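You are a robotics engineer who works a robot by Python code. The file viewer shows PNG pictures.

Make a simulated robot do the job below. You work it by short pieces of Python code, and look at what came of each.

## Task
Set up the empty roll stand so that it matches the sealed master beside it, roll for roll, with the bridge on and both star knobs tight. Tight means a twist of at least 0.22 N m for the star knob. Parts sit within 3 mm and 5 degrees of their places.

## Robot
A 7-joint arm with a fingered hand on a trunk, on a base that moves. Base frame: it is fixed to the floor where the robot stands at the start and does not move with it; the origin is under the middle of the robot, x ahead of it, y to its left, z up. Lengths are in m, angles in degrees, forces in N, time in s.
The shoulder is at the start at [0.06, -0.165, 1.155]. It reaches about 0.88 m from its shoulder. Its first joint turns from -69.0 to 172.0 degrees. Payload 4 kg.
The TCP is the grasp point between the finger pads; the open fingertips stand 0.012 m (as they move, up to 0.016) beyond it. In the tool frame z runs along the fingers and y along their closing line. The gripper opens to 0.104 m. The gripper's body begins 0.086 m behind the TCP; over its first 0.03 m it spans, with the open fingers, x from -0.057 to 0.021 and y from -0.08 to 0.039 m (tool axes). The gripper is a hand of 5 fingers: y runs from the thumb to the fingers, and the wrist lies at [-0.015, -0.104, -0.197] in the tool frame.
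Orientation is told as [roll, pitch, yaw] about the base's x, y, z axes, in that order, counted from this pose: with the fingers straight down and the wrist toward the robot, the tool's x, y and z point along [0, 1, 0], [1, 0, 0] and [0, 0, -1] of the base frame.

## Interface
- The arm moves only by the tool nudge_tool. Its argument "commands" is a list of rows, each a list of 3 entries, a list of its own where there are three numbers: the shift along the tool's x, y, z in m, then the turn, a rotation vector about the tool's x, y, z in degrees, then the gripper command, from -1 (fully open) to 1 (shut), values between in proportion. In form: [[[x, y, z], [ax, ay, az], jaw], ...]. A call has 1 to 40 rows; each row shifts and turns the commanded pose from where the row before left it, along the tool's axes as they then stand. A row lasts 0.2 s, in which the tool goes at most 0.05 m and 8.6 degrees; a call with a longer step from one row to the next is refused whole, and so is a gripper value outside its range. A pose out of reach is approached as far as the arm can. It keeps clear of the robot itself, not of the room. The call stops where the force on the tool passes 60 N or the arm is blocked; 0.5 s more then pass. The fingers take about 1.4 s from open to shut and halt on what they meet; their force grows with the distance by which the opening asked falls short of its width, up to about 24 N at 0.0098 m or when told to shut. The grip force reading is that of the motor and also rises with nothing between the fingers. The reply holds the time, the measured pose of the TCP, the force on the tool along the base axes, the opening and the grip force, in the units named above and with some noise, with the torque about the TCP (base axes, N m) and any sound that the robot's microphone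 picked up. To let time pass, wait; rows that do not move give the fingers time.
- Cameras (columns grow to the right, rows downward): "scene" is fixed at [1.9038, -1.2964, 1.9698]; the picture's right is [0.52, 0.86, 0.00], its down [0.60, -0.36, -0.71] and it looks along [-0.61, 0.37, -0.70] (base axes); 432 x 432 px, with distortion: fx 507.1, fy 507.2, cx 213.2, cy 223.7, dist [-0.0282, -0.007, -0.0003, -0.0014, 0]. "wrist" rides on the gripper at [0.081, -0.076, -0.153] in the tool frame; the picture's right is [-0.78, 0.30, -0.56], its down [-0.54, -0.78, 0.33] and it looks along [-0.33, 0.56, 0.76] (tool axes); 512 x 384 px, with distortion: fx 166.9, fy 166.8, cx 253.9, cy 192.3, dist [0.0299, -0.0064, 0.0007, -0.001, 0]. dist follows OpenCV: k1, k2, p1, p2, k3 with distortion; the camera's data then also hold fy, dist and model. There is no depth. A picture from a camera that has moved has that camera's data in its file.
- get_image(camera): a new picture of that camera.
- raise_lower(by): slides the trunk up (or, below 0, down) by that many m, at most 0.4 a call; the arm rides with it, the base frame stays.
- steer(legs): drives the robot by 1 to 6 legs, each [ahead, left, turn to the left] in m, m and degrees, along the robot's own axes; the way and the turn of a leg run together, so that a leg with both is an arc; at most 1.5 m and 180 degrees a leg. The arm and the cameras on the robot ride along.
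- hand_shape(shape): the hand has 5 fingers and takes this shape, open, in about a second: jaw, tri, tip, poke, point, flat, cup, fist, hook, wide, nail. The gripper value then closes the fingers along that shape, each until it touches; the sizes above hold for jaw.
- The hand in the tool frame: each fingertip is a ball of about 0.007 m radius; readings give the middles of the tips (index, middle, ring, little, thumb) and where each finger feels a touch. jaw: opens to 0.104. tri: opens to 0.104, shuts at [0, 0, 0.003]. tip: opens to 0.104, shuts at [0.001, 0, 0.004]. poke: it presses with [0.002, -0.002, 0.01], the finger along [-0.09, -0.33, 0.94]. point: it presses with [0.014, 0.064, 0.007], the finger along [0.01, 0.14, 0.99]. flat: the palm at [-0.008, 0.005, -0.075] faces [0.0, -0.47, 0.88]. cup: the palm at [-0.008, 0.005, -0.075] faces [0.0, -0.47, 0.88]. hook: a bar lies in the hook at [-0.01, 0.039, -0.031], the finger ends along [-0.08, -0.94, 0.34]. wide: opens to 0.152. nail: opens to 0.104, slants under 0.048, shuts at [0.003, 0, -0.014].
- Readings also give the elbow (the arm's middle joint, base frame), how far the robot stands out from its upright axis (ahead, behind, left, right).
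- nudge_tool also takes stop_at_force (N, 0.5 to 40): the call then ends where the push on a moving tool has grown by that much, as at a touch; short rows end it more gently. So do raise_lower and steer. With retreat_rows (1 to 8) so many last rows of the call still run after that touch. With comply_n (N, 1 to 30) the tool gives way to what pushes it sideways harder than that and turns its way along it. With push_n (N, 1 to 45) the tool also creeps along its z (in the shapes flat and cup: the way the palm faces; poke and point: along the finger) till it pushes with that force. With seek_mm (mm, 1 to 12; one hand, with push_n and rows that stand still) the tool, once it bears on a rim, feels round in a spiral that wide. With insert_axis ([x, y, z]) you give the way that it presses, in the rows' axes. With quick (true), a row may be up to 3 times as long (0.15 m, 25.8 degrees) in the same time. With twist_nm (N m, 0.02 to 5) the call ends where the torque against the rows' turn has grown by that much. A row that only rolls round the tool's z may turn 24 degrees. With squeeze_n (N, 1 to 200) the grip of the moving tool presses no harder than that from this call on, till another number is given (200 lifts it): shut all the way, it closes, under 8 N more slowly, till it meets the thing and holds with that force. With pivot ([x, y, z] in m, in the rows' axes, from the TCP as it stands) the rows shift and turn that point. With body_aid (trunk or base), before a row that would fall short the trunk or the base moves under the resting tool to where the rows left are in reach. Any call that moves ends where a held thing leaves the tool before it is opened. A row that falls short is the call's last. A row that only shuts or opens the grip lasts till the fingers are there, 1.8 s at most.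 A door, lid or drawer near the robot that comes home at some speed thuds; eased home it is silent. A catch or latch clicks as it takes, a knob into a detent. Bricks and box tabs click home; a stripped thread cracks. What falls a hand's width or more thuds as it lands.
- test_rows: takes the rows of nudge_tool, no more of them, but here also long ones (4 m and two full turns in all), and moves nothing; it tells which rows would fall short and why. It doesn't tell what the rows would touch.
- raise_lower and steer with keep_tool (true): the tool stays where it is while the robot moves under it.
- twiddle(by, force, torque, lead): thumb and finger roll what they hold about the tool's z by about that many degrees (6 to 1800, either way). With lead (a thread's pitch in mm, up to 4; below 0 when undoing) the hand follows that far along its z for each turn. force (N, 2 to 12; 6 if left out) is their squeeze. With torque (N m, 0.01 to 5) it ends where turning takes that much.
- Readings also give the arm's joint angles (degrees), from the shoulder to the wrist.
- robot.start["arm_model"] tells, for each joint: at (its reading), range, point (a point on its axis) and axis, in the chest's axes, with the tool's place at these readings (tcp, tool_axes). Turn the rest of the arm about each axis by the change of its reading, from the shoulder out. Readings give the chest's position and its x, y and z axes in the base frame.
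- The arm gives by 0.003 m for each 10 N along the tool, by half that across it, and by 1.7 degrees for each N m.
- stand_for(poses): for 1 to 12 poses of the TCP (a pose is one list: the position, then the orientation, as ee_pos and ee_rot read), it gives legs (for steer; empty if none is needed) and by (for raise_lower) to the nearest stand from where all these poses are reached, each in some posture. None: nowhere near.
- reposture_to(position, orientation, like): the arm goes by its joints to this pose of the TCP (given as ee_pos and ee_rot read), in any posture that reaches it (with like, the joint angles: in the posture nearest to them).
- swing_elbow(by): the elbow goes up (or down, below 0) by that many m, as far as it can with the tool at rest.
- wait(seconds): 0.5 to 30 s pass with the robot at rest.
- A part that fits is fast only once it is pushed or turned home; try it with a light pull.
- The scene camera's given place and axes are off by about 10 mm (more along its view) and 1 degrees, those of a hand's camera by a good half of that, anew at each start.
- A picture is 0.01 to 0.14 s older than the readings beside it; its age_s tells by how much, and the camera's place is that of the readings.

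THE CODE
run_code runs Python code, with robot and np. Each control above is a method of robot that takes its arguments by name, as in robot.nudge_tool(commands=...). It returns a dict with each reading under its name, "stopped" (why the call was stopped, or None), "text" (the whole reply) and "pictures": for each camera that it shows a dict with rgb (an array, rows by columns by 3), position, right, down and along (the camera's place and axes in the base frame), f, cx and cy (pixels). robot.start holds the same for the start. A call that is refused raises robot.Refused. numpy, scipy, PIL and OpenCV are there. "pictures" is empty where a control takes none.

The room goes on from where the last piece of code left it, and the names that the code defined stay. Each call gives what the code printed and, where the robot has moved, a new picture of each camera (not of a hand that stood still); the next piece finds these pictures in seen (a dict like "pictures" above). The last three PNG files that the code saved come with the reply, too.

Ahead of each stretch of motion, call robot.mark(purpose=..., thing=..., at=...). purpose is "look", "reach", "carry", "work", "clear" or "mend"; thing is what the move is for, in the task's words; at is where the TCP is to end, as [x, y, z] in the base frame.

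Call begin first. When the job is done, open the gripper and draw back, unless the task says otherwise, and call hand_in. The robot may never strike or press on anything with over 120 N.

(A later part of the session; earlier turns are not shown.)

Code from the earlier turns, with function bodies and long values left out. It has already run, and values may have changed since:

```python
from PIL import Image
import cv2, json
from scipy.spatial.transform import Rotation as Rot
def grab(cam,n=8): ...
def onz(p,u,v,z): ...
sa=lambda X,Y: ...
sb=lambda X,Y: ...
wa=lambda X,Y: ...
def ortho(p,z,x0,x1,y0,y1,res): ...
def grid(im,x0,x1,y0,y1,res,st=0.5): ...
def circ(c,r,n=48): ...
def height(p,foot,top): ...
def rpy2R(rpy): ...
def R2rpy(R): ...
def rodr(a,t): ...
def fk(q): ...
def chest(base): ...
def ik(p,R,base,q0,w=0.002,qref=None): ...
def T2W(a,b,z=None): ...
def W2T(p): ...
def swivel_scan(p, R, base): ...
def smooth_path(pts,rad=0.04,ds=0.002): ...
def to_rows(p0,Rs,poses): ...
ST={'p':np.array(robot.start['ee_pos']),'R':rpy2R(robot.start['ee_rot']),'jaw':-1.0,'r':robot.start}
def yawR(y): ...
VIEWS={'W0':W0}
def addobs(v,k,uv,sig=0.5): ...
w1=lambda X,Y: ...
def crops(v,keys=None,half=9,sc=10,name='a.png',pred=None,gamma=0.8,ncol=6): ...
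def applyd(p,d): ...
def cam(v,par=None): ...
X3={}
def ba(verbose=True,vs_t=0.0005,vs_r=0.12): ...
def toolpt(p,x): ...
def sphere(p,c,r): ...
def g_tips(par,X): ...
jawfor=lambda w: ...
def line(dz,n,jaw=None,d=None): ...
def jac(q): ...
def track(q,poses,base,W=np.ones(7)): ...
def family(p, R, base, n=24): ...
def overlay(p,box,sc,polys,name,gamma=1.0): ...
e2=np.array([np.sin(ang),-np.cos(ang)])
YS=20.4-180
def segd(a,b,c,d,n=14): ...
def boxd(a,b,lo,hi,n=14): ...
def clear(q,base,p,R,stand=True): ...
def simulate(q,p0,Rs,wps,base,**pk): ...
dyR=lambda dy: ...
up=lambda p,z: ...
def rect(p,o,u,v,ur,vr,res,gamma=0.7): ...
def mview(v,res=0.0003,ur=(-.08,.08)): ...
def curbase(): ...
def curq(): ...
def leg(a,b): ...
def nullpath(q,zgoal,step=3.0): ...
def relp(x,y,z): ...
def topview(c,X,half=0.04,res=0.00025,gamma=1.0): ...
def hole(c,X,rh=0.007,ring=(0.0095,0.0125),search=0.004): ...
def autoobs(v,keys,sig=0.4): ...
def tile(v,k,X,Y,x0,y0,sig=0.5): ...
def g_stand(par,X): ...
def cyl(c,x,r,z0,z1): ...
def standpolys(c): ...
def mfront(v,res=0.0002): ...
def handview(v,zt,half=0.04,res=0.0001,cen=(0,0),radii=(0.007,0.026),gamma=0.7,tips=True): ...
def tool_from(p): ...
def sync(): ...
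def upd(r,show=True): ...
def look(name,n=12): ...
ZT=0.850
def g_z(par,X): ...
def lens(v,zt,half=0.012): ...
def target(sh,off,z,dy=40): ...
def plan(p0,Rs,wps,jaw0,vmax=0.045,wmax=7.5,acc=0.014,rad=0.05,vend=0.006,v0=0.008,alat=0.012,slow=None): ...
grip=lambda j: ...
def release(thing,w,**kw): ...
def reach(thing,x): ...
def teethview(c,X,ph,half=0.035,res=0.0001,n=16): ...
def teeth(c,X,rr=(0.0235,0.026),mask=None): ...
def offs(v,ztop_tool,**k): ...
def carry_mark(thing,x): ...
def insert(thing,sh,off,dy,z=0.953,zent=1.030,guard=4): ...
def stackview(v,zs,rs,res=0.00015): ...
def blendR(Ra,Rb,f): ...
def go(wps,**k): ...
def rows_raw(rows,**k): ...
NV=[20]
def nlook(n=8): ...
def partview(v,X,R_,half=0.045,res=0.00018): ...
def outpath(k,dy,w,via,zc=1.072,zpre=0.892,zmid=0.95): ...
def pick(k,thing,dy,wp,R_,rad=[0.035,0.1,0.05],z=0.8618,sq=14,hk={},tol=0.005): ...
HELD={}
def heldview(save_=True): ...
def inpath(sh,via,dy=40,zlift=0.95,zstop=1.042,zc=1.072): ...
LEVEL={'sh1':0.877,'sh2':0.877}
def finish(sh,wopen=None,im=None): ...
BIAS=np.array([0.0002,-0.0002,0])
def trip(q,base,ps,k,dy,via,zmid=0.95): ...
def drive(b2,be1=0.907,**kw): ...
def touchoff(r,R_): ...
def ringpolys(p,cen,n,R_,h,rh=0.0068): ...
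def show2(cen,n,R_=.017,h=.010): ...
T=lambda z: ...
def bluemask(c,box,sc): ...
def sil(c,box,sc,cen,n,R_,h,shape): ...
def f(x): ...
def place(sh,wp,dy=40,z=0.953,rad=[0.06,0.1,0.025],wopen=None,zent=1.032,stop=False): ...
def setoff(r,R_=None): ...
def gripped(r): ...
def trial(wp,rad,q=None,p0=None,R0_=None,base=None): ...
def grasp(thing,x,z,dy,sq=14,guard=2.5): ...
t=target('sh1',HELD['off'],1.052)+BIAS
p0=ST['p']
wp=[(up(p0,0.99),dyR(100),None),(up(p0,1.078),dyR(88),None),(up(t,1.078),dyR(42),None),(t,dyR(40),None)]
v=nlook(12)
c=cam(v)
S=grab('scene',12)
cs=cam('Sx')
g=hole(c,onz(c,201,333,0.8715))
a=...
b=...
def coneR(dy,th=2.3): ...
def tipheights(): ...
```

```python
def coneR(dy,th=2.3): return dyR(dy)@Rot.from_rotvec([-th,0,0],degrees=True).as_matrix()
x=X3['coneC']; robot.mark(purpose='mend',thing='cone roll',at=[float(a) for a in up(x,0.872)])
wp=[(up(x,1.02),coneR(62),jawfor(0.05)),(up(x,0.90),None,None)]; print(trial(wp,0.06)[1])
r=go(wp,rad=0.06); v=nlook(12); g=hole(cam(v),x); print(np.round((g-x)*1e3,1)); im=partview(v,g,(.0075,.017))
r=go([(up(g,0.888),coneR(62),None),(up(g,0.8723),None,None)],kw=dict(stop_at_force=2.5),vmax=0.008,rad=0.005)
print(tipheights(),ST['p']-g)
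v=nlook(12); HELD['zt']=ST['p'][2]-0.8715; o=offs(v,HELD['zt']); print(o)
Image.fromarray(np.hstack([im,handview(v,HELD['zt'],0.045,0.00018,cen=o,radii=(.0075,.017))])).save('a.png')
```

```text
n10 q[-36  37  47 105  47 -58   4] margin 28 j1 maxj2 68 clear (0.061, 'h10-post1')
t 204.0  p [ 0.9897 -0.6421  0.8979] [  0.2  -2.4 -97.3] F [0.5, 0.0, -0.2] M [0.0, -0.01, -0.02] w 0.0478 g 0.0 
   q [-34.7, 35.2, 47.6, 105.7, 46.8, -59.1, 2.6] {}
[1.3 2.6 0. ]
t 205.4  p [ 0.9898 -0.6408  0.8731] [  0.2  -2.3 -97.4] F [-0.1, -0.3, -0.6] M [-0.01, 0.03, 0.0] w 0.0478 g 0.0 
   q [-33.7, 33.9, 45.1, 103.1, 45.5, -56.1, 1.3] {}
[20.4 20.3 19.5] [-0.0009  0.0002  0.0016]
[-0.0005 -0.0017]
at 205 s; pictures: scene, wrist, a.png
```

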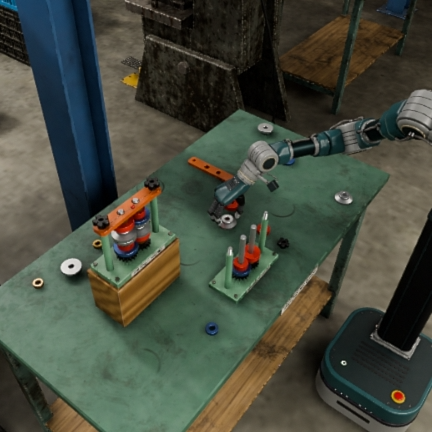

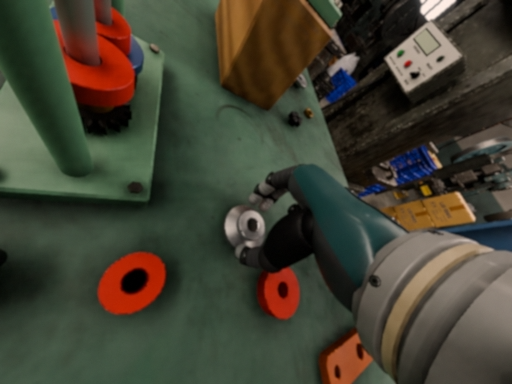

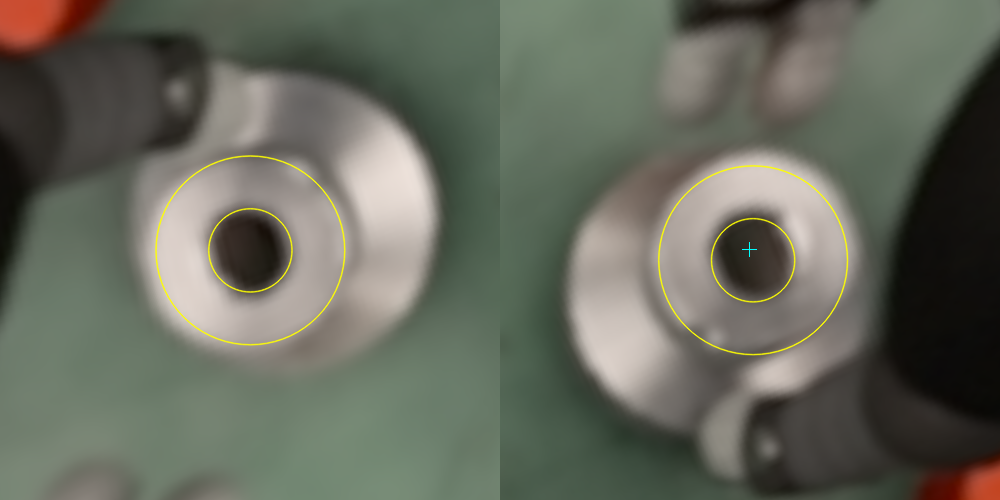

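```python
r=rows_raw(line(-0.001,1,jaw=jawfor(0.042))+grip(1.0)*2,squeeze_n=16); print(tipheights(),r['fingertips'])
HELD['zt']=ST['p'][2]-0.8715; heldview()
if gripped(r): setoff(r)
```

```text
t 207.2  p [ 0.9907 -0.6425  0.8722] [  0.2  -2.5 -97.4] F [0.6, -0.7, 1.8] M [-0.04, -0.02, 0.04] w 0.0298 g 8.0 
   q [-33.6, 33.8, 45.0, 103.0, 45.6, -55.8, 1.2] {'mean force': [0.09, -0.84, 1.38], 'touch': [[0.0068, 0.0145, 0.0045], [-0.0047, 0.0174, 0.0091], None, None, [0.0012, -0.0198, 0.0029]]}
[19.5 19.4 18.5] [[0.009, 0.0191, 0.0045], [-0.0092, 0.0199, 0.0039], [-0.0248, -0.0078, -0.0577], [-0.037, -0.0076, -0.0638], [-0.0003, -0.0241, 0.0033]]
W64 off [-0.5 -3.5]
   touchoff [ 1.1 -1.4] image [-0.5 -3.5]
at 207 s; pictures: scene, wrist, a.png
```

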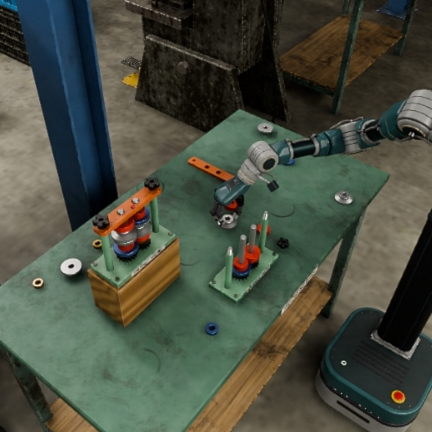

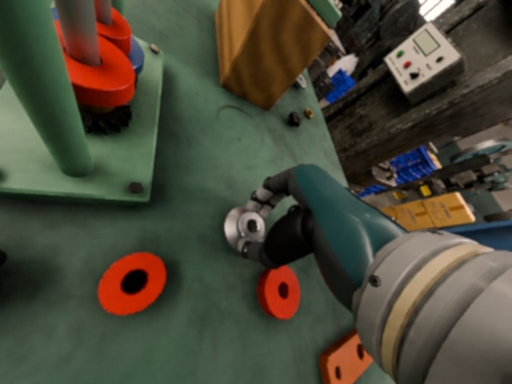

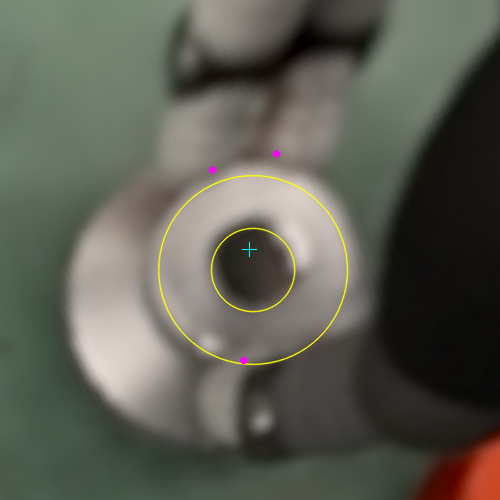

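```python
v0='W%d'%NV[0]
r=rows_raw(grip(1.0)+line(0.008,2),squeeze_n=16); v1=nlook(12); print(r['fingertips'])
r=upd(robot.wait(seconds=1.5)); v2=nlook(12); print(r['fingertips'])
def imshift(va,vb,box=(228,208,270,246)):
    A=VIEWS[va]['f32'].mean(2)[box[1]:box[3],box[0]:box[2]]; B=VIEWS[vb]['f32'].mean(2)[box[1]:box[3],box[0]:box[2]]
    m=np.zeros(A.shape,np.uint8); cv2.circle(m,(252-box[0],225-box[1]),13,1,-1)
    w=np.eye(2,3,dtype=np.float32); cc,w=cv2.findTransformECC(B.astype(np.float32),A.astype(np.float32),w,cv2.MOTION_TRANSLATION,(3,100,1e-5),m,1); return -w[:,2],cc
print(imshift(v0,v1),imshift(v1,v2))
Image.fromarray(np.hstack([handview(v,HELD['zt'],0.04,0.00018,cen=(0,-0.002),radii=(.0075,.017)) for v in(v0,v1,v2)])).save('a.png')
```

```text
t 208.3  p [ 0.9898 -0.6417  0.8792] [  0.2  -2.4 -97.4] F [-0.1, 0.4, -2.4] M [-0.04, 0.05, 0.01] w 0.026 g 15.9 
   q [-33.9, 34.2, 45.7, 103.8, 45.8, -56.8, 1.7] {'touch': [[0.0069, 0.0152, 0.0035], [-0.0064, 0.0157, 0.0043], None, None, [0.0002, -0.0191, 0.0022]]}
[[0.009, 0.0191, 0.0045], [-0.0092, 0.0199, 0.0039], [-0.0244, -0.0054, -0.0637], [-0.0368, -0.0056, -0.0683], [-0.0002, -0.0238, 0.0028]]
t 209.8  p [ 0.9898 -0.6419  0.8795] [  0.2  -2.4 -97.4] F [-0.4, 0.1, -2.5] M [-0.01, 0.03, -0.03] w 0.0259 g 16.1 
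   q [-33.9, 34.2, 45.7, 103.8, 45.8, -56.8, 1.7] {'mean force': [-0.06, -0.24, -2.73], 'touch': [[0.007, 0.016, 0.0035], [-0.0072, 0.0163, 0.0042], None, None, [0.0011, -0.0189, 0.0033]]}
[[0.0105, 0.0187, 0.0042], [-0.0092, 0.0199, 0.0039], [-0.0246, -0.0056, -0.0645], [-0.0374, -0.0051, -0.0699], [-0.0002, -0.0238, 0.0028]]
(array([0.1702, 0.0712], dtype=float32), 0.9520661833154651) (array([-0.2926, -0.0581], dtype=float32), 0.9883076769997922)
at 210 s; pictures: scene, wrist, a.png
```

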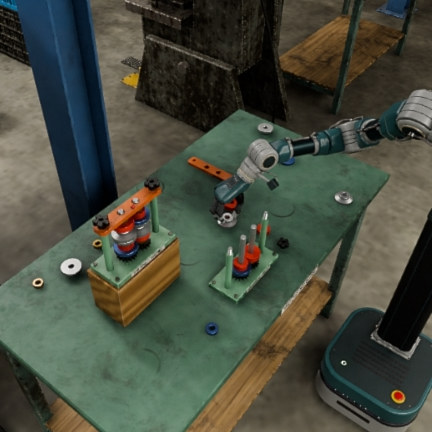

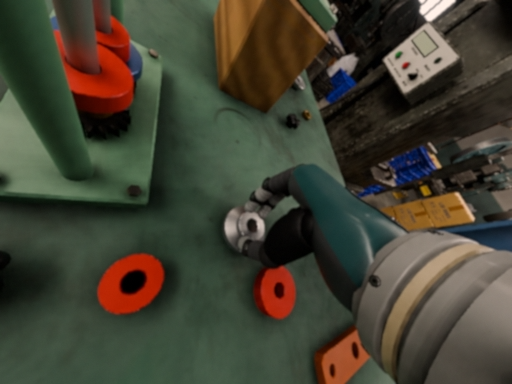

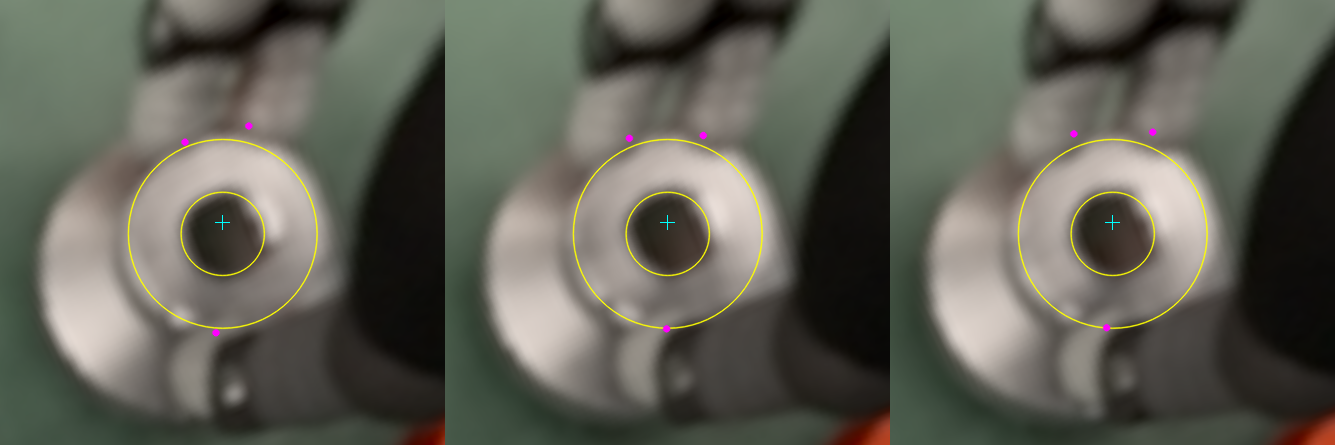

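```python
def hR(dy): return coneR(dy,HELD.get('th',0))
def target(sh,off,z,dy=40): return up(X3[sh],z)-(hR(dy)@np.array([off[0],off[1],0]))*[1,1,0]
def insert(thing,sh,off,dy,z=0.953,zent=1.030,guard=4):
    t=target(sh,off,z,dy)+BIAS; carry_mark(thing,t)
    r=go([(up(t,min(zent,ST['p'][2]-0.002)),hR(dy),None),(t,None,None)],kw=dict(stop_at_force=guard),vmax=0.012,rad=0.003)
    print('   miss',np.round((ST['p']-t)*1e3,1)); return r
def inpath(sh,via,dy=40,zlift=0.95,zstop=1.042,zc=1.072):
    p=ST['p']; t=target(sh,HELD['off'],zstop,dy)+BIAS
    return [(up(p,zlift),ST['R'],None)]+[(up(T2W(a,b),z),hR(d),None) for a,b,z,d in via]+[(up(t,zc),hR(dy),None),(t,None,None)]
HELD.update(th=2.3,off=np.array([0.0,-0.0015]))
r=place('sh1',inpath('sh1',[],zlift=1.074,zc=1.076,zstop=1.05),rad=[0.06,0.02],zent=1.042,wopen=0.05)
```

```text
t 213.6  p [ 1.1693 -0.6844  1.0499] [  -0.2   -2.3 -119.7] F [0.2, 0.5, -2.7] M [-0.04, -0.02, 0.03] w 0.026 g 16.2 
   q [-19.6, 75.2, 17.6, 130.3, 38.2, -92.3, 81.5] {'touch': [[0.0059, 0.0153, 0.0042], [-0.0068, 0.016, 0.0048], None, None, [0.0004, -0.0191, 0.0037]]}
tips moved [-0.4  0.2  0. ] touchoff [-0.     -0.0011]
t 217.9  p [ 1.169  -0.6854  0.9527] [  -0.1   -2.5 -119.7] F [1.5, -1.4, -2.5] M [-0.02, 0.0, 0.01] w 0.0259 g 16.1 
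   q [-18.0, 71.4, 0.3, 124.7, 25.2, -82.1, 87.1] {'touch': [[0.0073, 0.0154, 0.0053], [-0.0069, 0.0149, 0.0045], None, None, [-0.0001, -0.0197, 0.0037]]}
   miss [ 0.4 -1.1 -0.3]
t 219.4  p [ 1.1688 -0.6851  0.9529] [  -0.2   -2.4 -119.6] F [0.9, -0.5, -0.7] M [0.01, 0.02, 0.01] w 0.0496 g 0.0 
   q [-18.1, 71.5, 0.4, 124.6, 25.3, -82.0, 87.0] {'mean force': [0.49, -0.4, -0.75]}
{'sh1': np.float64(0.9346329480305166), 'sh2': np.float64(0.9135000000000001), 'sh1r': 0.017, 'sh2r': 0.02}
at 219 s; pictures: scene, wrist, a.png, b.png
```

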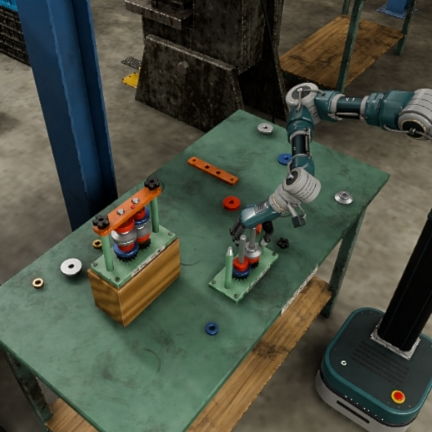

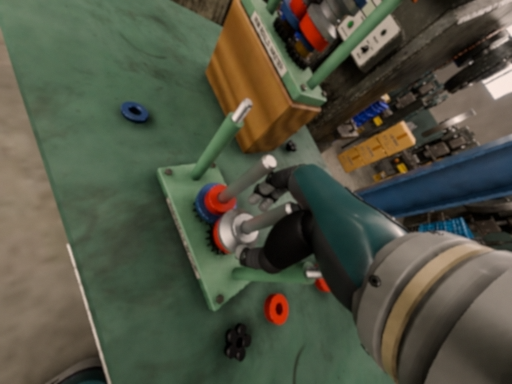

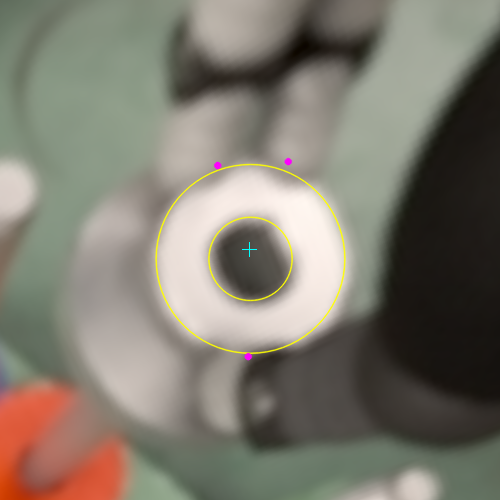

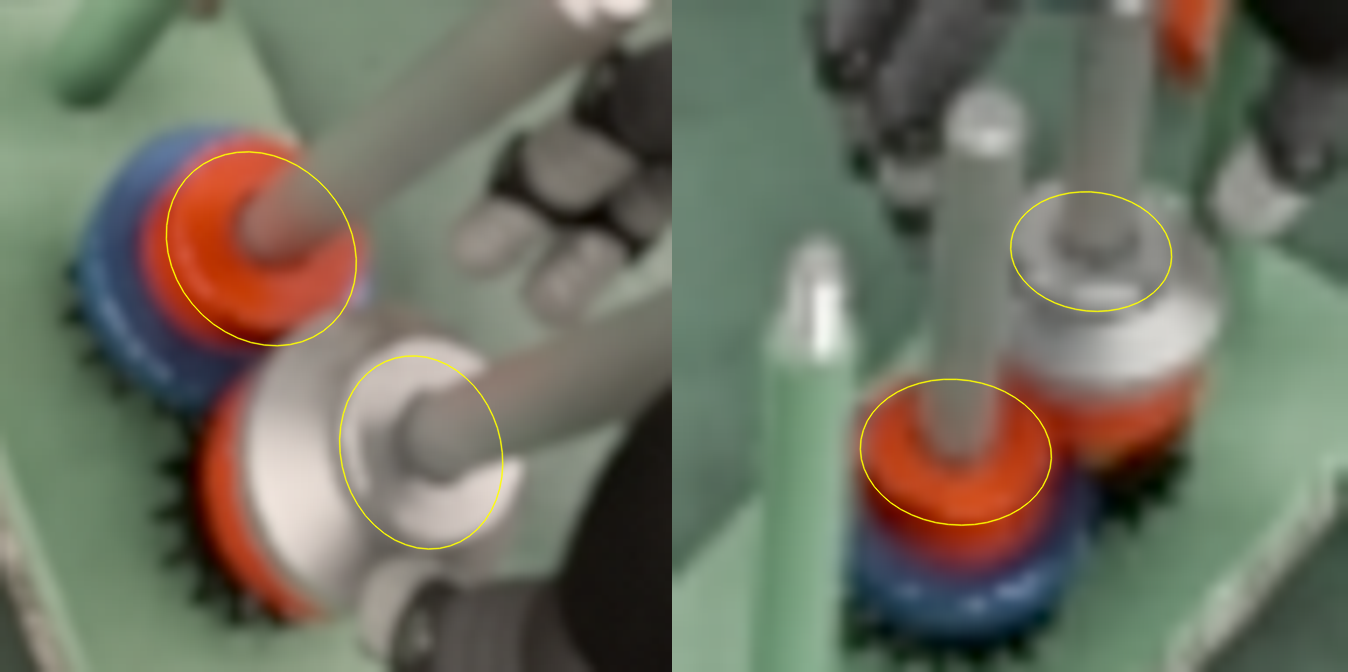

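```python
LEVEL.update(sh1=0.937,sh2=0.915); HELD['th']=0
for dy in(-15,0,-30):
    wp=outpath('coneA',dy,0.080,[(0.40,0.555,1.062,25)],zmid=0.96,zc=1.068,zpre=0.902); wp[0]=(wp[0][0],ST['R'],wp[0][2]); print(dy,trial(wp,[0.035,0.1,0.05])[1])
wp=outpath('coneA',-15,0.080,[(0.40,0.555,1.062,25)],zmid=0.96,zc=1.068,zpre=0.902)
pp=go(wp,test=True,rad=[0.035,0.1,0.05])
```

```text
-15 n24 q[-51  23  89  72  37 -58  23] margin 11 j1 maxj2 75 clear (0.03, 'h4-post1')
0 n24 q[-52  23  90  68  52 -54   1] margin 9 j1 maxj2 75 clear (0.03, 'h4-post1')
-30 n24 q[-49  25  87  73  26 -65  42] margin 13 j4 maxj2 75 clear (0.03, 'h4-post1')
24 every row is in reach | q [-51.  23.  89.  72.  37. -58.  23.] margin 11 j1 clear (np.float64(0.009), 'h8-sh1') row 0 [ 1.1688 -0.6851  0.9675] end (np.float64(0.401), 'ua-post1')
at 219 s; pictures: scene, wrist
```

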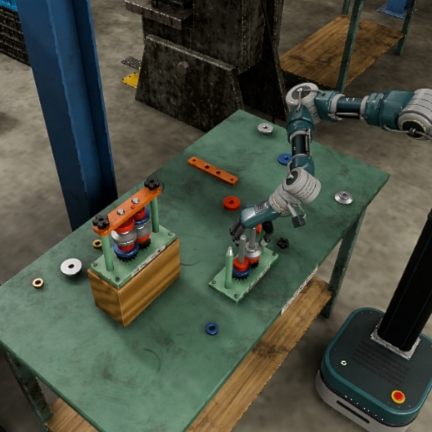

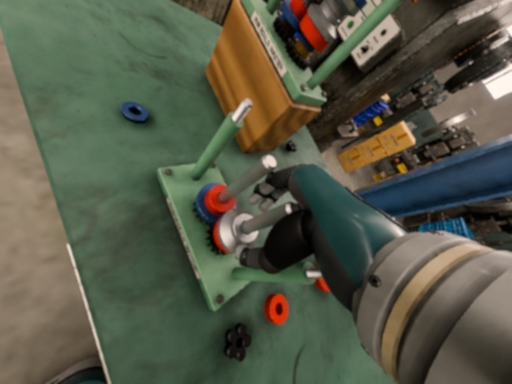

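```python
wp=outpath('coneA',-10,0.080,[(0.40,0.555,1.062,25)],zmid=0.96,zc=1.068,zpre=0.902)
r=pick('coneA','cone roll',-10,wp,(.0075,.0295),rad=[0.035,0.1,0.05],z=0.8698,sq=16); HELD.pop('rtop',None)
if r: print(r['fingertips'])
if gripped(r): setoff(r)
wp=inpath('sh2',[(0.40,0.58,1.074,28)],zlift=0.96,zc=1.076,zstop=1.05); print(trial(wp,[0.05,0.1,0.02])[1])
```

```text
t 225.6  p [ 0.6543 -0.251   0.9036] [  -0.1   -0.  -169.8] F [0.6, 0.4, -0.9] M [0.0, 0.02, -0.03] w 0.0784 g 0.1 
   q [-47.3, 22.7, 94.0, 72.8, 37.8, -60.0, 13.3] {}
W69 found [2.5 0.3 0. ]
t 227.5  p [ 0.6568 -0.2497  0.871 ] [  -0.    -0.2 -169.8] F [-0.1, 0.5, 0.5] M [-0.01, -0.01, 0.01] w 0.0784 g 0.0 
   q [-44.9, 22.2, 92.0, 69.5, 36.8, -55.8, 12.1] {}
t 229.7  p [ 0.6572 -0.2498  0.8705] [  -0.    -0.1 -169.8] F [0.4, -0.5, 0.9] M [0.01, -0.01, -0.01] w 0.0487 g 16.3 
   q [-44.9, 22.1, 91.9, 69.5, 36.7, -55.8, 12.1] {'mean force': [-0.02, -0.21, -0.12], 'touch': [[0.0071, 0.0273, 0.0038], [-0.0087, 0.0276, 0.004], None, None, [0.0004, -0.0281, 0.0033]]}
W70 off [-1.3 -0.6] zt -0.001
[[0.0098, 0.0315, 0.0046], [-0.0088, 0.0321, 0.0042], [-0.0246, -0.0071, -0.0615], [-0.0358, -0.0064, -0.0676], [-0.0003, -0.033, 0.0031]]
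   touchoff [-0.2  0.2] image [-1.3 -0.6]
n23 q[ 11  69  -7 120  38 -96  74] margin 11 j6 maxj2 72 clear (0.046, 'h4-post1')
at 230 s; pictures: scene, wrist, a.png
```

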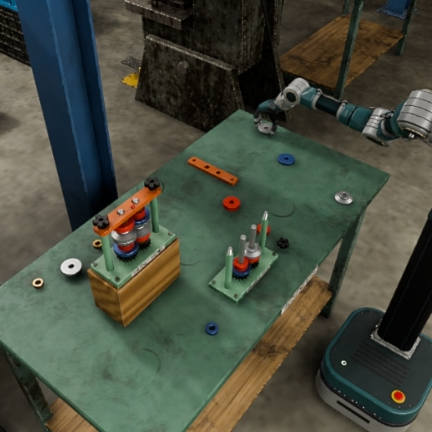

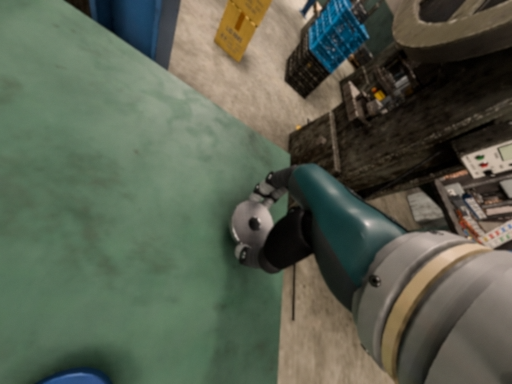

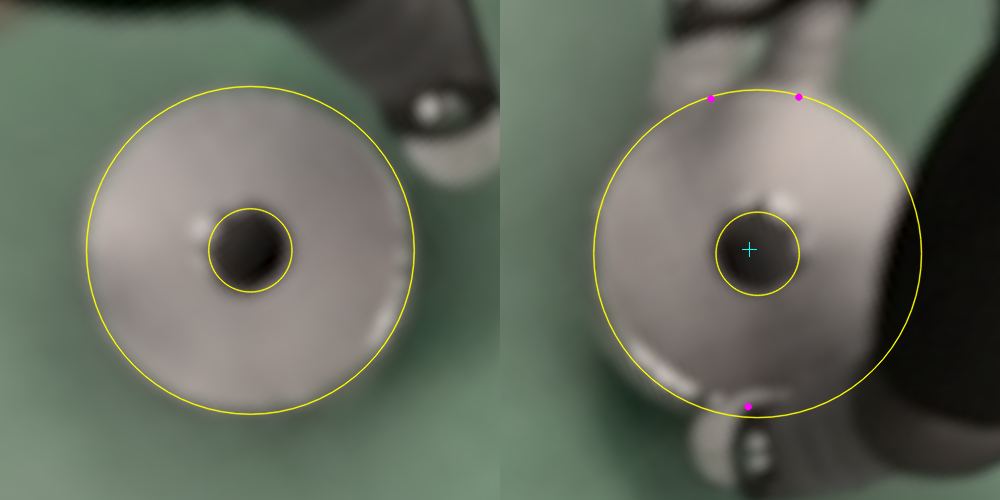

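```python
r=place('sh2',wp,rad=[0.05,0.1,0.02],zent=1.042,wopen=0.069)
```

```text
t 235.7  p [ 1.1871 -0.7269  1.048 ] [  -0.1    0.4 -119.4] F [0.2, 0.9, -2.1] M [-0.03, 0.0, -0.02] w 0.048 g 16.1 
   q [10.3, 70.8, -6.6, 121.0, 38.9, -95.8, 75.6] {'touch': [[0.0063, 0.0274, 0.0038], [-0.0087, 0.0283, 0.0038], None, None, [-0.001, -0.0288, 0.0027]]}
tips moved [-0.6  0.6 -0.2] touchoff [-0.0011  0.    ]
t 240.2  p [ 1.1861 -0.728   0.9536] [  -0.2   -0.1 -119.4] F [2.5, -0.6, -2.4] M [0.0, -0.05, -0.02] w 0.0477 g 15.9 
   q [1.8, 65.3, -11.2, 116.2, 27.3, -85.4, 78.6] {'touch': [[0.0075, 0.0273, 0.0041], [-0.007, 0.028, 0.004], None, None, [-0.0001, -0.0289, 0.003]]}
   miss [-0.9 -0.1  0.6]
t 241.8  p [ 1.1853 -0.7267  0.9528] [  -0.2   -0.2 -119.4] F [-0.3, -0.1, 0.6] M [-0.01, 0.01, -0.03] w 0.0683 g 0.0 
   q [1.8, 65.3, -11.2, 116.2, 27.3, -85.3, 78.5] {'mean force': [0.37, -0.24, -0.62]}
{'sh1': 0.937, 'sh2': np.float64(0.9365000000000001), 'sh1r': 0.017, 'sh2r': 0.0295}
at 242 s; pictures: scene, wrist, a.png, b.png
```

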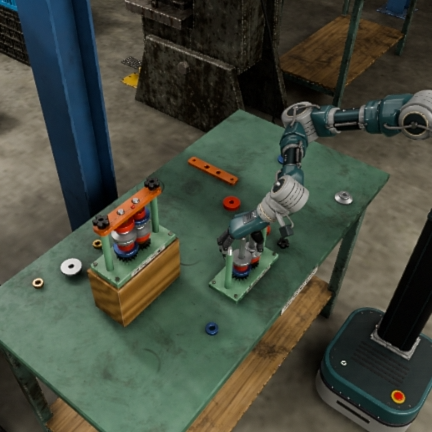

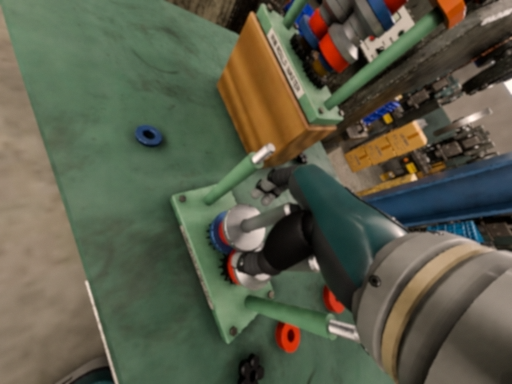

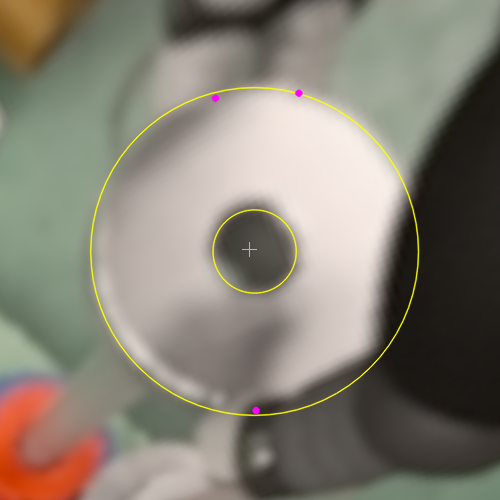

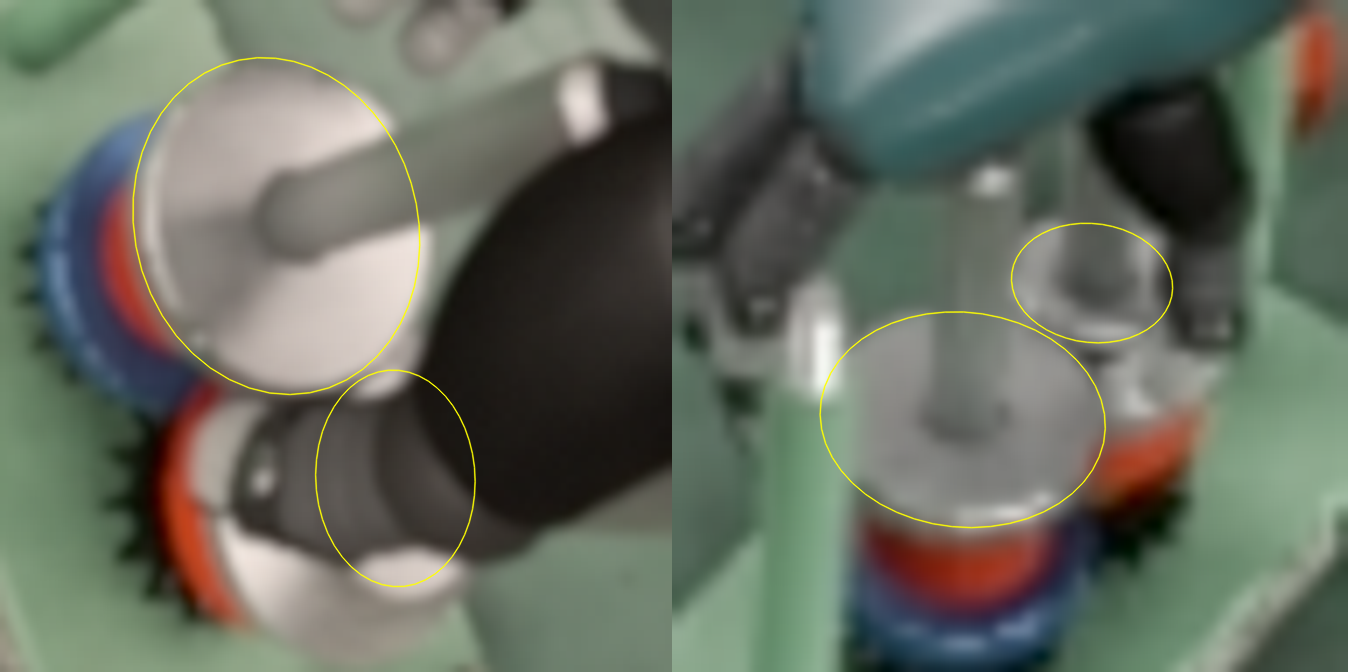

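```python
LEVEL.update(sh1=0.938,sh2=0.938)
x=X3['coneB']; bnow=curbase(); cb=chest(bnow)[0]
wp0=[(up(ST['p'],1.068),ST['R'],None),(up(T2W(0.53,0.66),1.068),dyR(30),None)]
q1,s=trial(wp0,0.035); print(s)
for be1,b2 in((0.907,0.05),(0.98,0.05),(1.02,0.08),(1.05,0.12),(1.0,0.02)):
  for dy in(0,25):
    b=(*T2W(be1,b2),YS+90,bnow[3]); p1=wp0[-1][0]+chest(b)[0]-cb
    q2,s2=trial([(up(x,0.96),coneR(dy),None),(up(x,0.872),None,None)],0.05,q1,p1,dyR(30),b)
    q3,s3=trial([(up(x,0.96),coneR(dy),None),(up(T2W(0.53,0.54),1.075),coneR(35),None),(up(X3['sh2'],1.076),coneR(40),None),(up(X3['sh2'],0.96),None,None)],0.05,q2,up(x,0.872),coneR(dy),b)
    print(be1,b2,dy,s2,'|',s3)
```

```text
n8 q[  11   70   -6  129   39 -110   88] margin 5 j6 maxj2 71 clear 
0.907 0.05 0 n11 q[ -46   50   -7  142   -4 -108  129] margin -10 j4 maxj2 70 clear (0.111, 'h6-post1') | n20 q[ 44  41 -33  73  18 -80  62] margin -10 j4 maxj2 65 clear (0.043, 'h6-post1')
0.907 0.05 25 n11 q[-62  39   5 144 -17 -83 100] margin -13 j4 maxj2 71 clear (0.11, 'h6-post1') | n20 q[ 44  41 -32  73  17 -80  61] margin -13 j4 maxj2 66 clear (0.043, 'h6-post1')
0.98 0.05 0 n11 q[-55  37  17 137  -2 -95 108] margin -4 j4 maxj2 71 clear (0.128, 'h6-post1') | n20 q[ 46  45 -31  64  22 -72  55] margin -3 j4 maxj2 80 clear (0.043, 'h6-post1')
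0.98 0.05 25 n11 q[-62  24  26 138  -4 -69  77] margin -6 j4 maxj2 71 clear (0.128, 'h6-post1') | n20 q[-76 135  31  64  75 -39  89] margin -9 j1 maxj2 135 clear (0.043, 'h6-post1')
1.02 0.08 0 n12 q[-59  26  29 135  -1 -85  94] margin -3 j4 maxj2 71 clear (0.13, 'h6-post1') | n20 q[-74 128  31  67  71 -37  87] margin -8 j1 maxj2 128 clear (0.043, 'h6-post1')
1.02 0.08 25 n12 q[-62  14  37 134   5 -60  62] margin -3 j4 maxj2 71 clear (0.13, 'h6-post1') | n20 q[-75 128  32  67  70 -38  86] margin -8 j1 maxj2 127 clear (0.043, 'h6-post1')
1.05 0.12 0 n13 q[-60  15  39 133   2 -75  82] margin -2 j4 maxj2 71 clear (0.134, 'h7-post1') | n20 q[-72 119  33  73  64 -39  85] margin -5 j1 maxj2 119 clear (0.043, 'h6-post1')
1.05 0.12 25 n13 q[-62   7  46 130  15 -53  48] margin -2 j4 maxj2 71 clear (0.134, 'h7-post1') | n20 q[-73 119  35  73  64 -39  85] margin -6 j1 maxj2 118 clear (0.043, 'h6-post1')
1.0 0.02 0 n11 q[-50  41  18 133   2 -96 107] margin 0 j4 maxj2 71 clear (0.161, 'h6-post1') | n20 q[ 53  40 -31  50  20 -66  49] margin 1 j4 maxj2 76 clear (0.043, 'h6-post1')
1.0 0.02 25 n11 q[-57  29  27 135   0 -71  77] margin -2 j4 maxj2 71 clear (0.161, 'h6-post1') | n20 q[ 53  41 -32  50  21 -66  49] margin 0 j4 maxj2 78 clear (0.043, 'h6-post1')
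at 242 s; pictures: none, as the robot has not moved
```

```python
x=X3['coneB']; reach('cone roll',up(x,0.872))
wp0=[(up(ST['p'],1.066),ST['R'],None),(up(T2W(0.535,0.69),1.062),coneR(42),jawfor(0.05))]; print(trial(wp0,0.03)[1])
r=go(wp0,rad=0.03)
r=drive(-0.18)
wp=[(up(x,0.97),coneR(42),None),(up(x,0.90),None,None)]; print(trial(wp,0.05)[1])
r=go(wp,rad=0.05); v=nlook(12); g=hole(cam(v),x); print(np.round((g-x)*1e3,1)); im=partview(v,g,(.0075,.017))
if np.linalg.norm(g-x)<0.005:
    r=go([(up(g,0.888),coneR(42),None),(up(g,0.8718),None,jawfor(0.046))],kw=dict(stop_at_force=2.5),vmax=0.008,rad=0.005)
    print(tipheights(),ST['p']-g)
    v=nlook(12); HELD.update(k='coneB',thing='cone roll',zt=ST['p'][2]-0.8715,R=(.0075,.017),hk={},th=2.3); o=offs(v,HELD['zt']); print(o)
    Image.fromarray(np.hstack([im,handview(v,HELD['zt'],0.045,0.00018,cen=o,radii=(.0075,.017))])).save('a.png')
```

```text
n7 q[  12   70   -8  127   37 -100   78] margin 15 j6 maxj2 70 clear 
t 244.6  p [ 1.2162 -0.7058  1.0619] [   0.3   -2.5 -117.7] F [0.5, 0.5, 0.3] M [0.01, -0.03, -0.01] w 0.0494 g 0.0 
   q [12.5, 69.4, -8.7, 128.1, 36.1, -100.8, 78.5] {}
t 247.8  p [ 1.064  -0.3002  1.0622] [  -0.1   -2.4 -117.8] F [-0.6, -1.1, 0.2] M [0.02, 0.04, -0.01] w 0.0494 g 0.1 
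   q [13.0, 69.3, -9.0, 128.1, 36.2, -101.2, 78.2] {}
   base [ 0.907  -0.1822] -0.3 hand [0.5346 0.2589]
n7 q[ -4  60 -21 126  12 -88  90] margin 12 j4 maxj2 69 clear (0.291, 'h5-post1')
t 249.8  p [ 1.09   -0.2487  0.8992] [  -0.    -2.4 -117.8] F [0.2, -0.1, -0.8] M [-0.01, 0.02, 0.02] w 0.0494 g 0.0 
   q [-3.7, 60.1, -21.8, 126.1, 11.7, -89.1, 89.9] {}
[2.8 1.4 0. ]
t 251.2  p [ 1.0934 -0.2503  0.8719] [  -0.1   -2.3 -117.3] F [-0.3, -1.4, 0.1] M [0.01, 0.0, 0.01] w 0.0466 g 0.0 
   q [-4.1, 57.5, -24.1, 122.7, 8.2, -86.0, 89.8] {}
[19.1 19.1 18.3] [ 0.0007 -0.0009  0.0004]
[-0.0008 -0.0017]
at 251 s; pictures: scene, wrist, a.png
```

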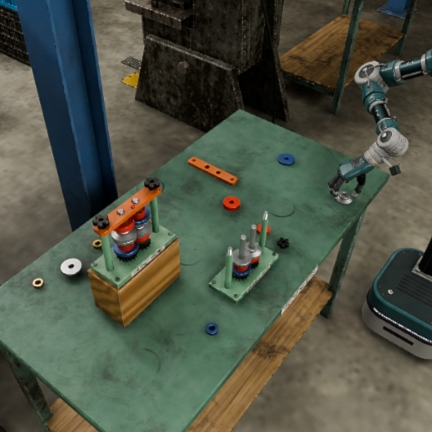

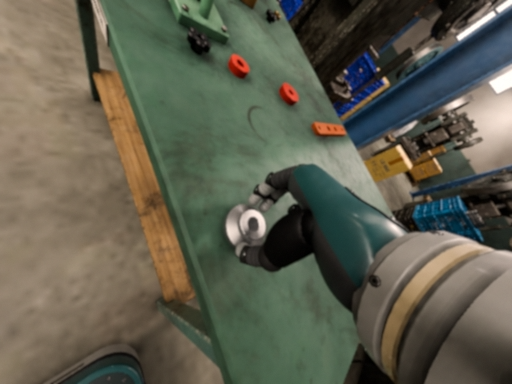

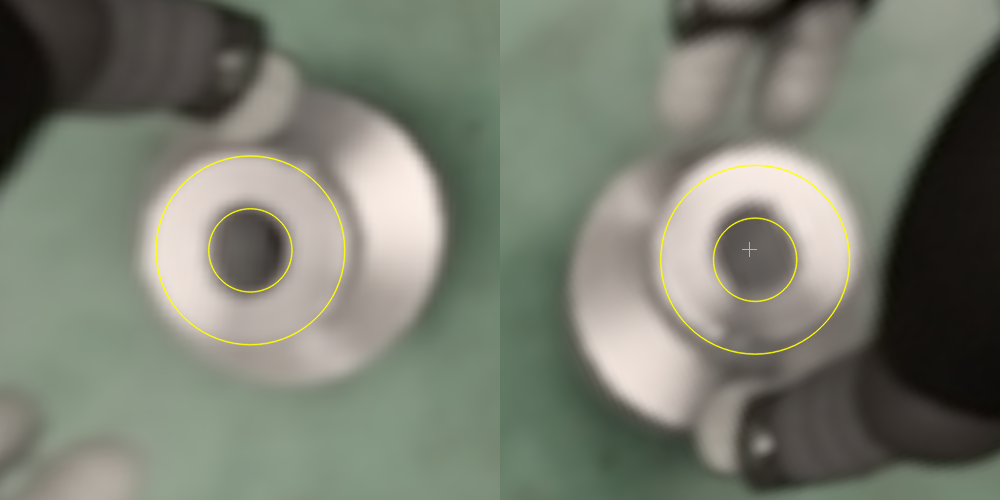

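```python
r=rows_raw(grip(1.0)*3,squeeze_n=16); print(tipheights(),r['fingertips'])
HELD['zt']=ST['p'][2]-0.8715; heldview()
if gripped(r): setoff(r)
```

```text
t 253.2  p [ 1.0936 -0.2512  0.8733] [  -0.2   -2.5 -117.3] F [-0.4, -1.0, 2.1] M [-0.07, 0.06, 0.01] w 0.0274 g 13.4 
   q [-4.0, 57.5, -24.1, 122.7, 8.1, -86.1, 89.8] {'mean force': [-0.44, -0.34, 1.23], 'touch': [[0.0058, 0.0161, 0.0038], [-0.0047, 0.019, 0.0107], None, None, [-0.0002, -0.0183, 0.0029]]}
[20.5 20.6 19.6] [[0.0087, 0.02, 0.0036], [-0.0091, 0.0215, 0.0038], [-0.025, -0.0059, -0.062], [-0.0368, -0.0073, -0.0683], [0.0002, -0.0226, 0.0034]]
W75 off [-1.1 -0.8]
   touchoff [0.2 0. ] image [-1.1 -0.8]
at 253 s; pictures: scene, wrist, a.png
```

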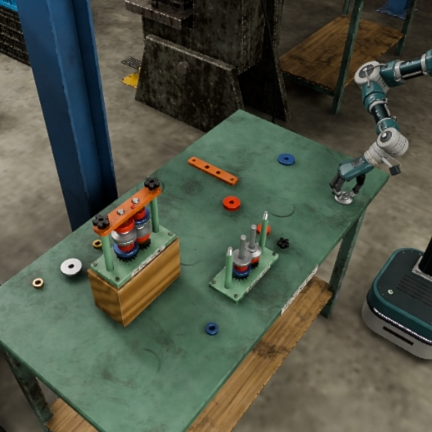

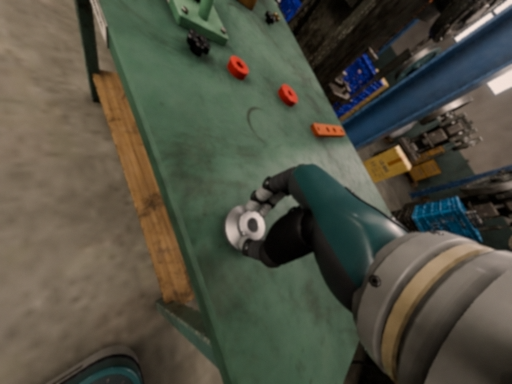

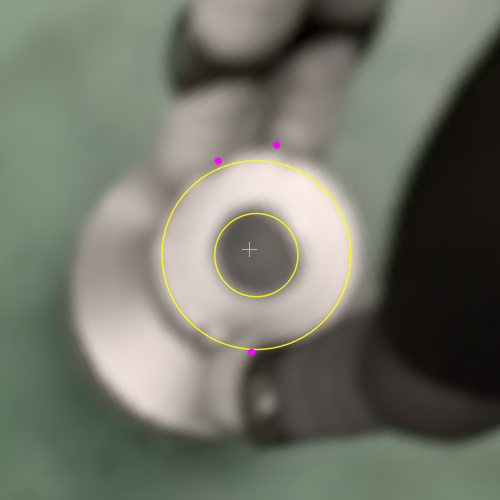

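```python
r=rows_raw(line(-0.0025,1)+grip(1.0),squeeze_n=16); print(tipheights()); v0=nlook(12)
carry_mark('cone roll',up(X3['sh2'],0.96))
r=rows_raw(line(0.011,2)); v1=nlook(12); print(r['fingertips'])
r=upd(robot.wait(seconds=1.0)); v2=nlook(12); print(r['fingertips'])
print(imshift(v0,v1),imshift(v1,v2))
Image.fromarray(np.hstack([handview(v,0.0007,0.04,0.00018,cen=(0,-0.001),radii=(.0075,.017)) for v in(v0,v2,'W66')])).save('a.png')
```

```text
t 253.8  p [ 1.0926 -0.2515  0.873 ] [  -0.2   -2.7 -117.2] F [0.4, -0.1, 7.4] M [-0.11, 0.08, 0.04] w 0.0273 g 16.5 
   q [-4.0, 57.4, -24.1, 122.4, 7.8, -85.8, 89.7] {'touch': [[0.0055, 0.0147, 0.0043], [-0.0057, 0.0197, 0.0101], None, None, [0.0008, -0.0173, 0.0041]]}
[20.3 20.4 19.3]
t 254.9  p [ 1.0939 -0.2517  0.881 ] [  -0.1   -2.2 -117.4] F [-0.4, 0.0, -2.1] M [0.01, -0.01, 0.04] w 0.0261 g 16.2 
   q [-3.8, 58.0, -23.2, 123.7, 9.3, -87.1, 89.4] {'touch': [[0.0072, 0.0159, 0.0039], [-0.0067, 0.0172, 0.0052], None, None, [0.0008, -0.0167, 0.0029]]}
[[0.0092, 0.0187, 0.0042], [-0.011, 0.0212, 0.0041], [-0.0247, -0.0053, -0.0652], [-0.0365, -0.0065, -0.0691], [0.0, -0.0222, 0.0028]]
t 255.9  p [ 1.0938 -0.2519  0.8811] [  -0.1   -2.3 -117.4] F [0.1, -0.6, -2.7] M [-0.01, -0.03, 0.0] w 0.0261 g 15.8 
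   q [-3.8, 58.0, -23.2, 123.7, 9.3, -87.1, 89.4] {'mean force': [-0.01, -0.07, -2.53], 'touch': [[0.0074, 0.0159, 0.0035], [-0.0076, 0.0171, 0.0051], None, None, [0.0008, -0.017, 0.0026]]}
[[0.0092, 0.0187, 0.0042], [-0.011, 0.0212, 0.0041], [-0.0247, -0.0053, -0.0652], [-0.0365, -0.0065, -0.0691], [0.0, -0.0222, 0.0028]]
(array([-0.619 , -0.1055], dtype=float32), 0.9797231918851159) (array([0.0163, 0.0211], dtype=float32), 0.9995135712092271)
at 256 s; pictures: scene, wrist, a.png
```

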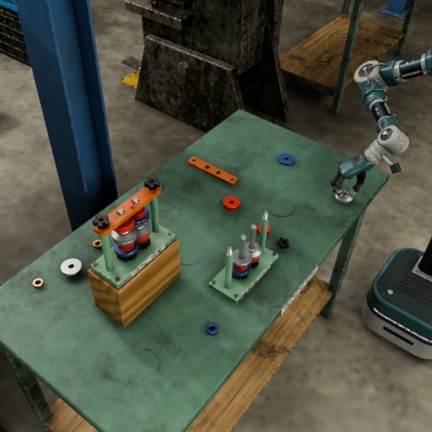

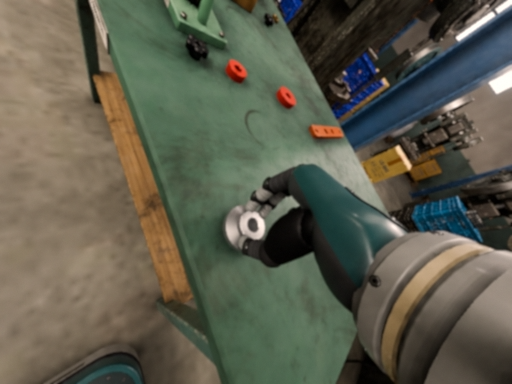

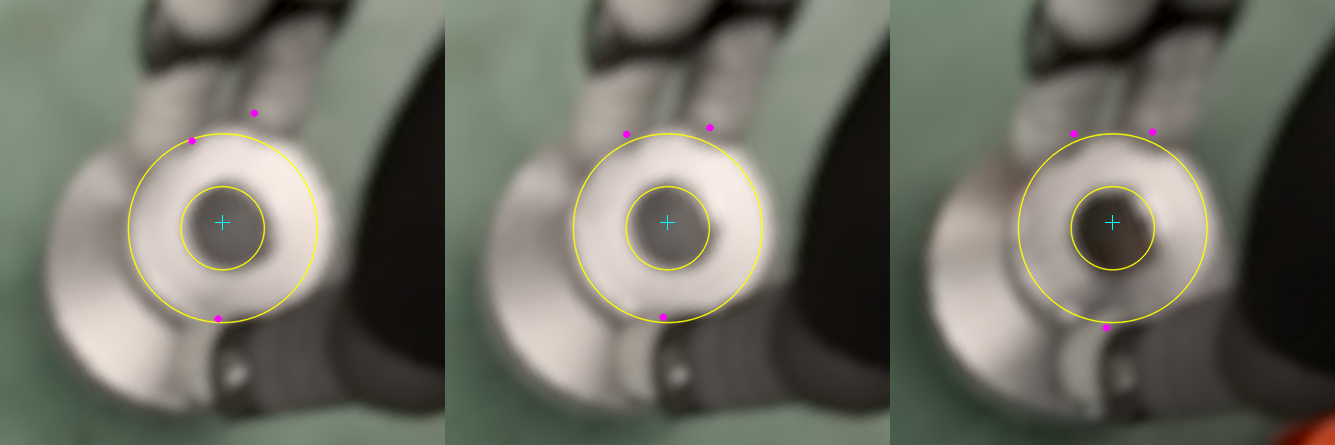

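```python
HELD.update(off=np.array([0.0003,0.0]),rtop=0.017)
t=target('sh2',HELD['off'],1.068); db=0.22-W2T(curbase())[1]; carry_mark('cone roll',up(t,0.962))
r=go([(up(ST['p'],0.97),ST['R'],None),(t-db*np.r_[e2,0],hR(40),None)],rad=0.08,acc=0.01)
if r['grasp_force']>8:
    r=drive(0.22)
    if r['grasp_force']>8: r=place('sh2',None,z=0.9615,zent=1.046,wopen=0.05)
```

```text
t 258.0  p [ 1.0429 -0.3486  1.0665] [   0.3   -2.3 -120. ] F [0.2, 0.2, -3.3] M [-0.01, -0.03, -0.03] w 0.0258 g 15.7 
   q [19.8, 66.0, -11.0, 117.9, 34.3, -99.3, 71.5] {'touch': [[0.0073, 0.0159, 0.004], [-0.0058, 0.0181, 0.0046], None, None, [0.0011, -0.0172, 0.0031]]}
t 261.4  p [ 1.1914 -0.7306  1.0664] [   0.3   -2.4 -119.5] F [0.5, 0.1, -2.4] M [-0.01, 0.01, -0.05] w 0.0259 g 16.2 
   q [20.0, 65.8, -11.2, 117.8, 34.1, -99.3, 71.5] {'touch': [[0.0069, 0.0163, 0.0042], [-0.0067, 0.0175, 0.0053], None, None, [0.001, -0.0169, 0.0026]]}
   base [0.9064 0.2227] 0.2 hand [0.504  0.7067]
tips moved [0. 0. 0.] touchoff [0.0005 0.0007]
t 266.0  p [ 1.1866 -0.7286  0.9634] [   0.1   -2.5 -119.4] F [3.3, -2.5, 0.9] M [-0.02, 0.02, 0.01] w 0.0263 g 16.3 
   q [7.6, 62.2, -13.6, 113.6, 24.2, -86.9, 75.9] {'touch': [[0.0068, 0.0161, 0.0046], [-0.0062, 0.0185, 0.008], None, None, [0.0014, -0.0176, 0.002]]}
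   miss [ 0.4 -1.4  1.9]
t 268.6  p [ 1.1872 -0.7275  0.9643] [   0.1   -2.4 -119.4] F [0.0, -0.6, -0.3] M [-0.02, -0.02, 0.01] w 0.0493 g 0.1 
   q [8.3, 61.9, -13.9, 113.4, 24.1, -87.3, 75.7] {'mean force': [0.34, -0.81, -0.38]}
{'sh1': 0.938, 'sh2': np.float64(0.9595), 'sh1r': 0.017, 'sh2r': 0.017}
at 269 s; pictures: scene, wrist, a.png, b.png
```

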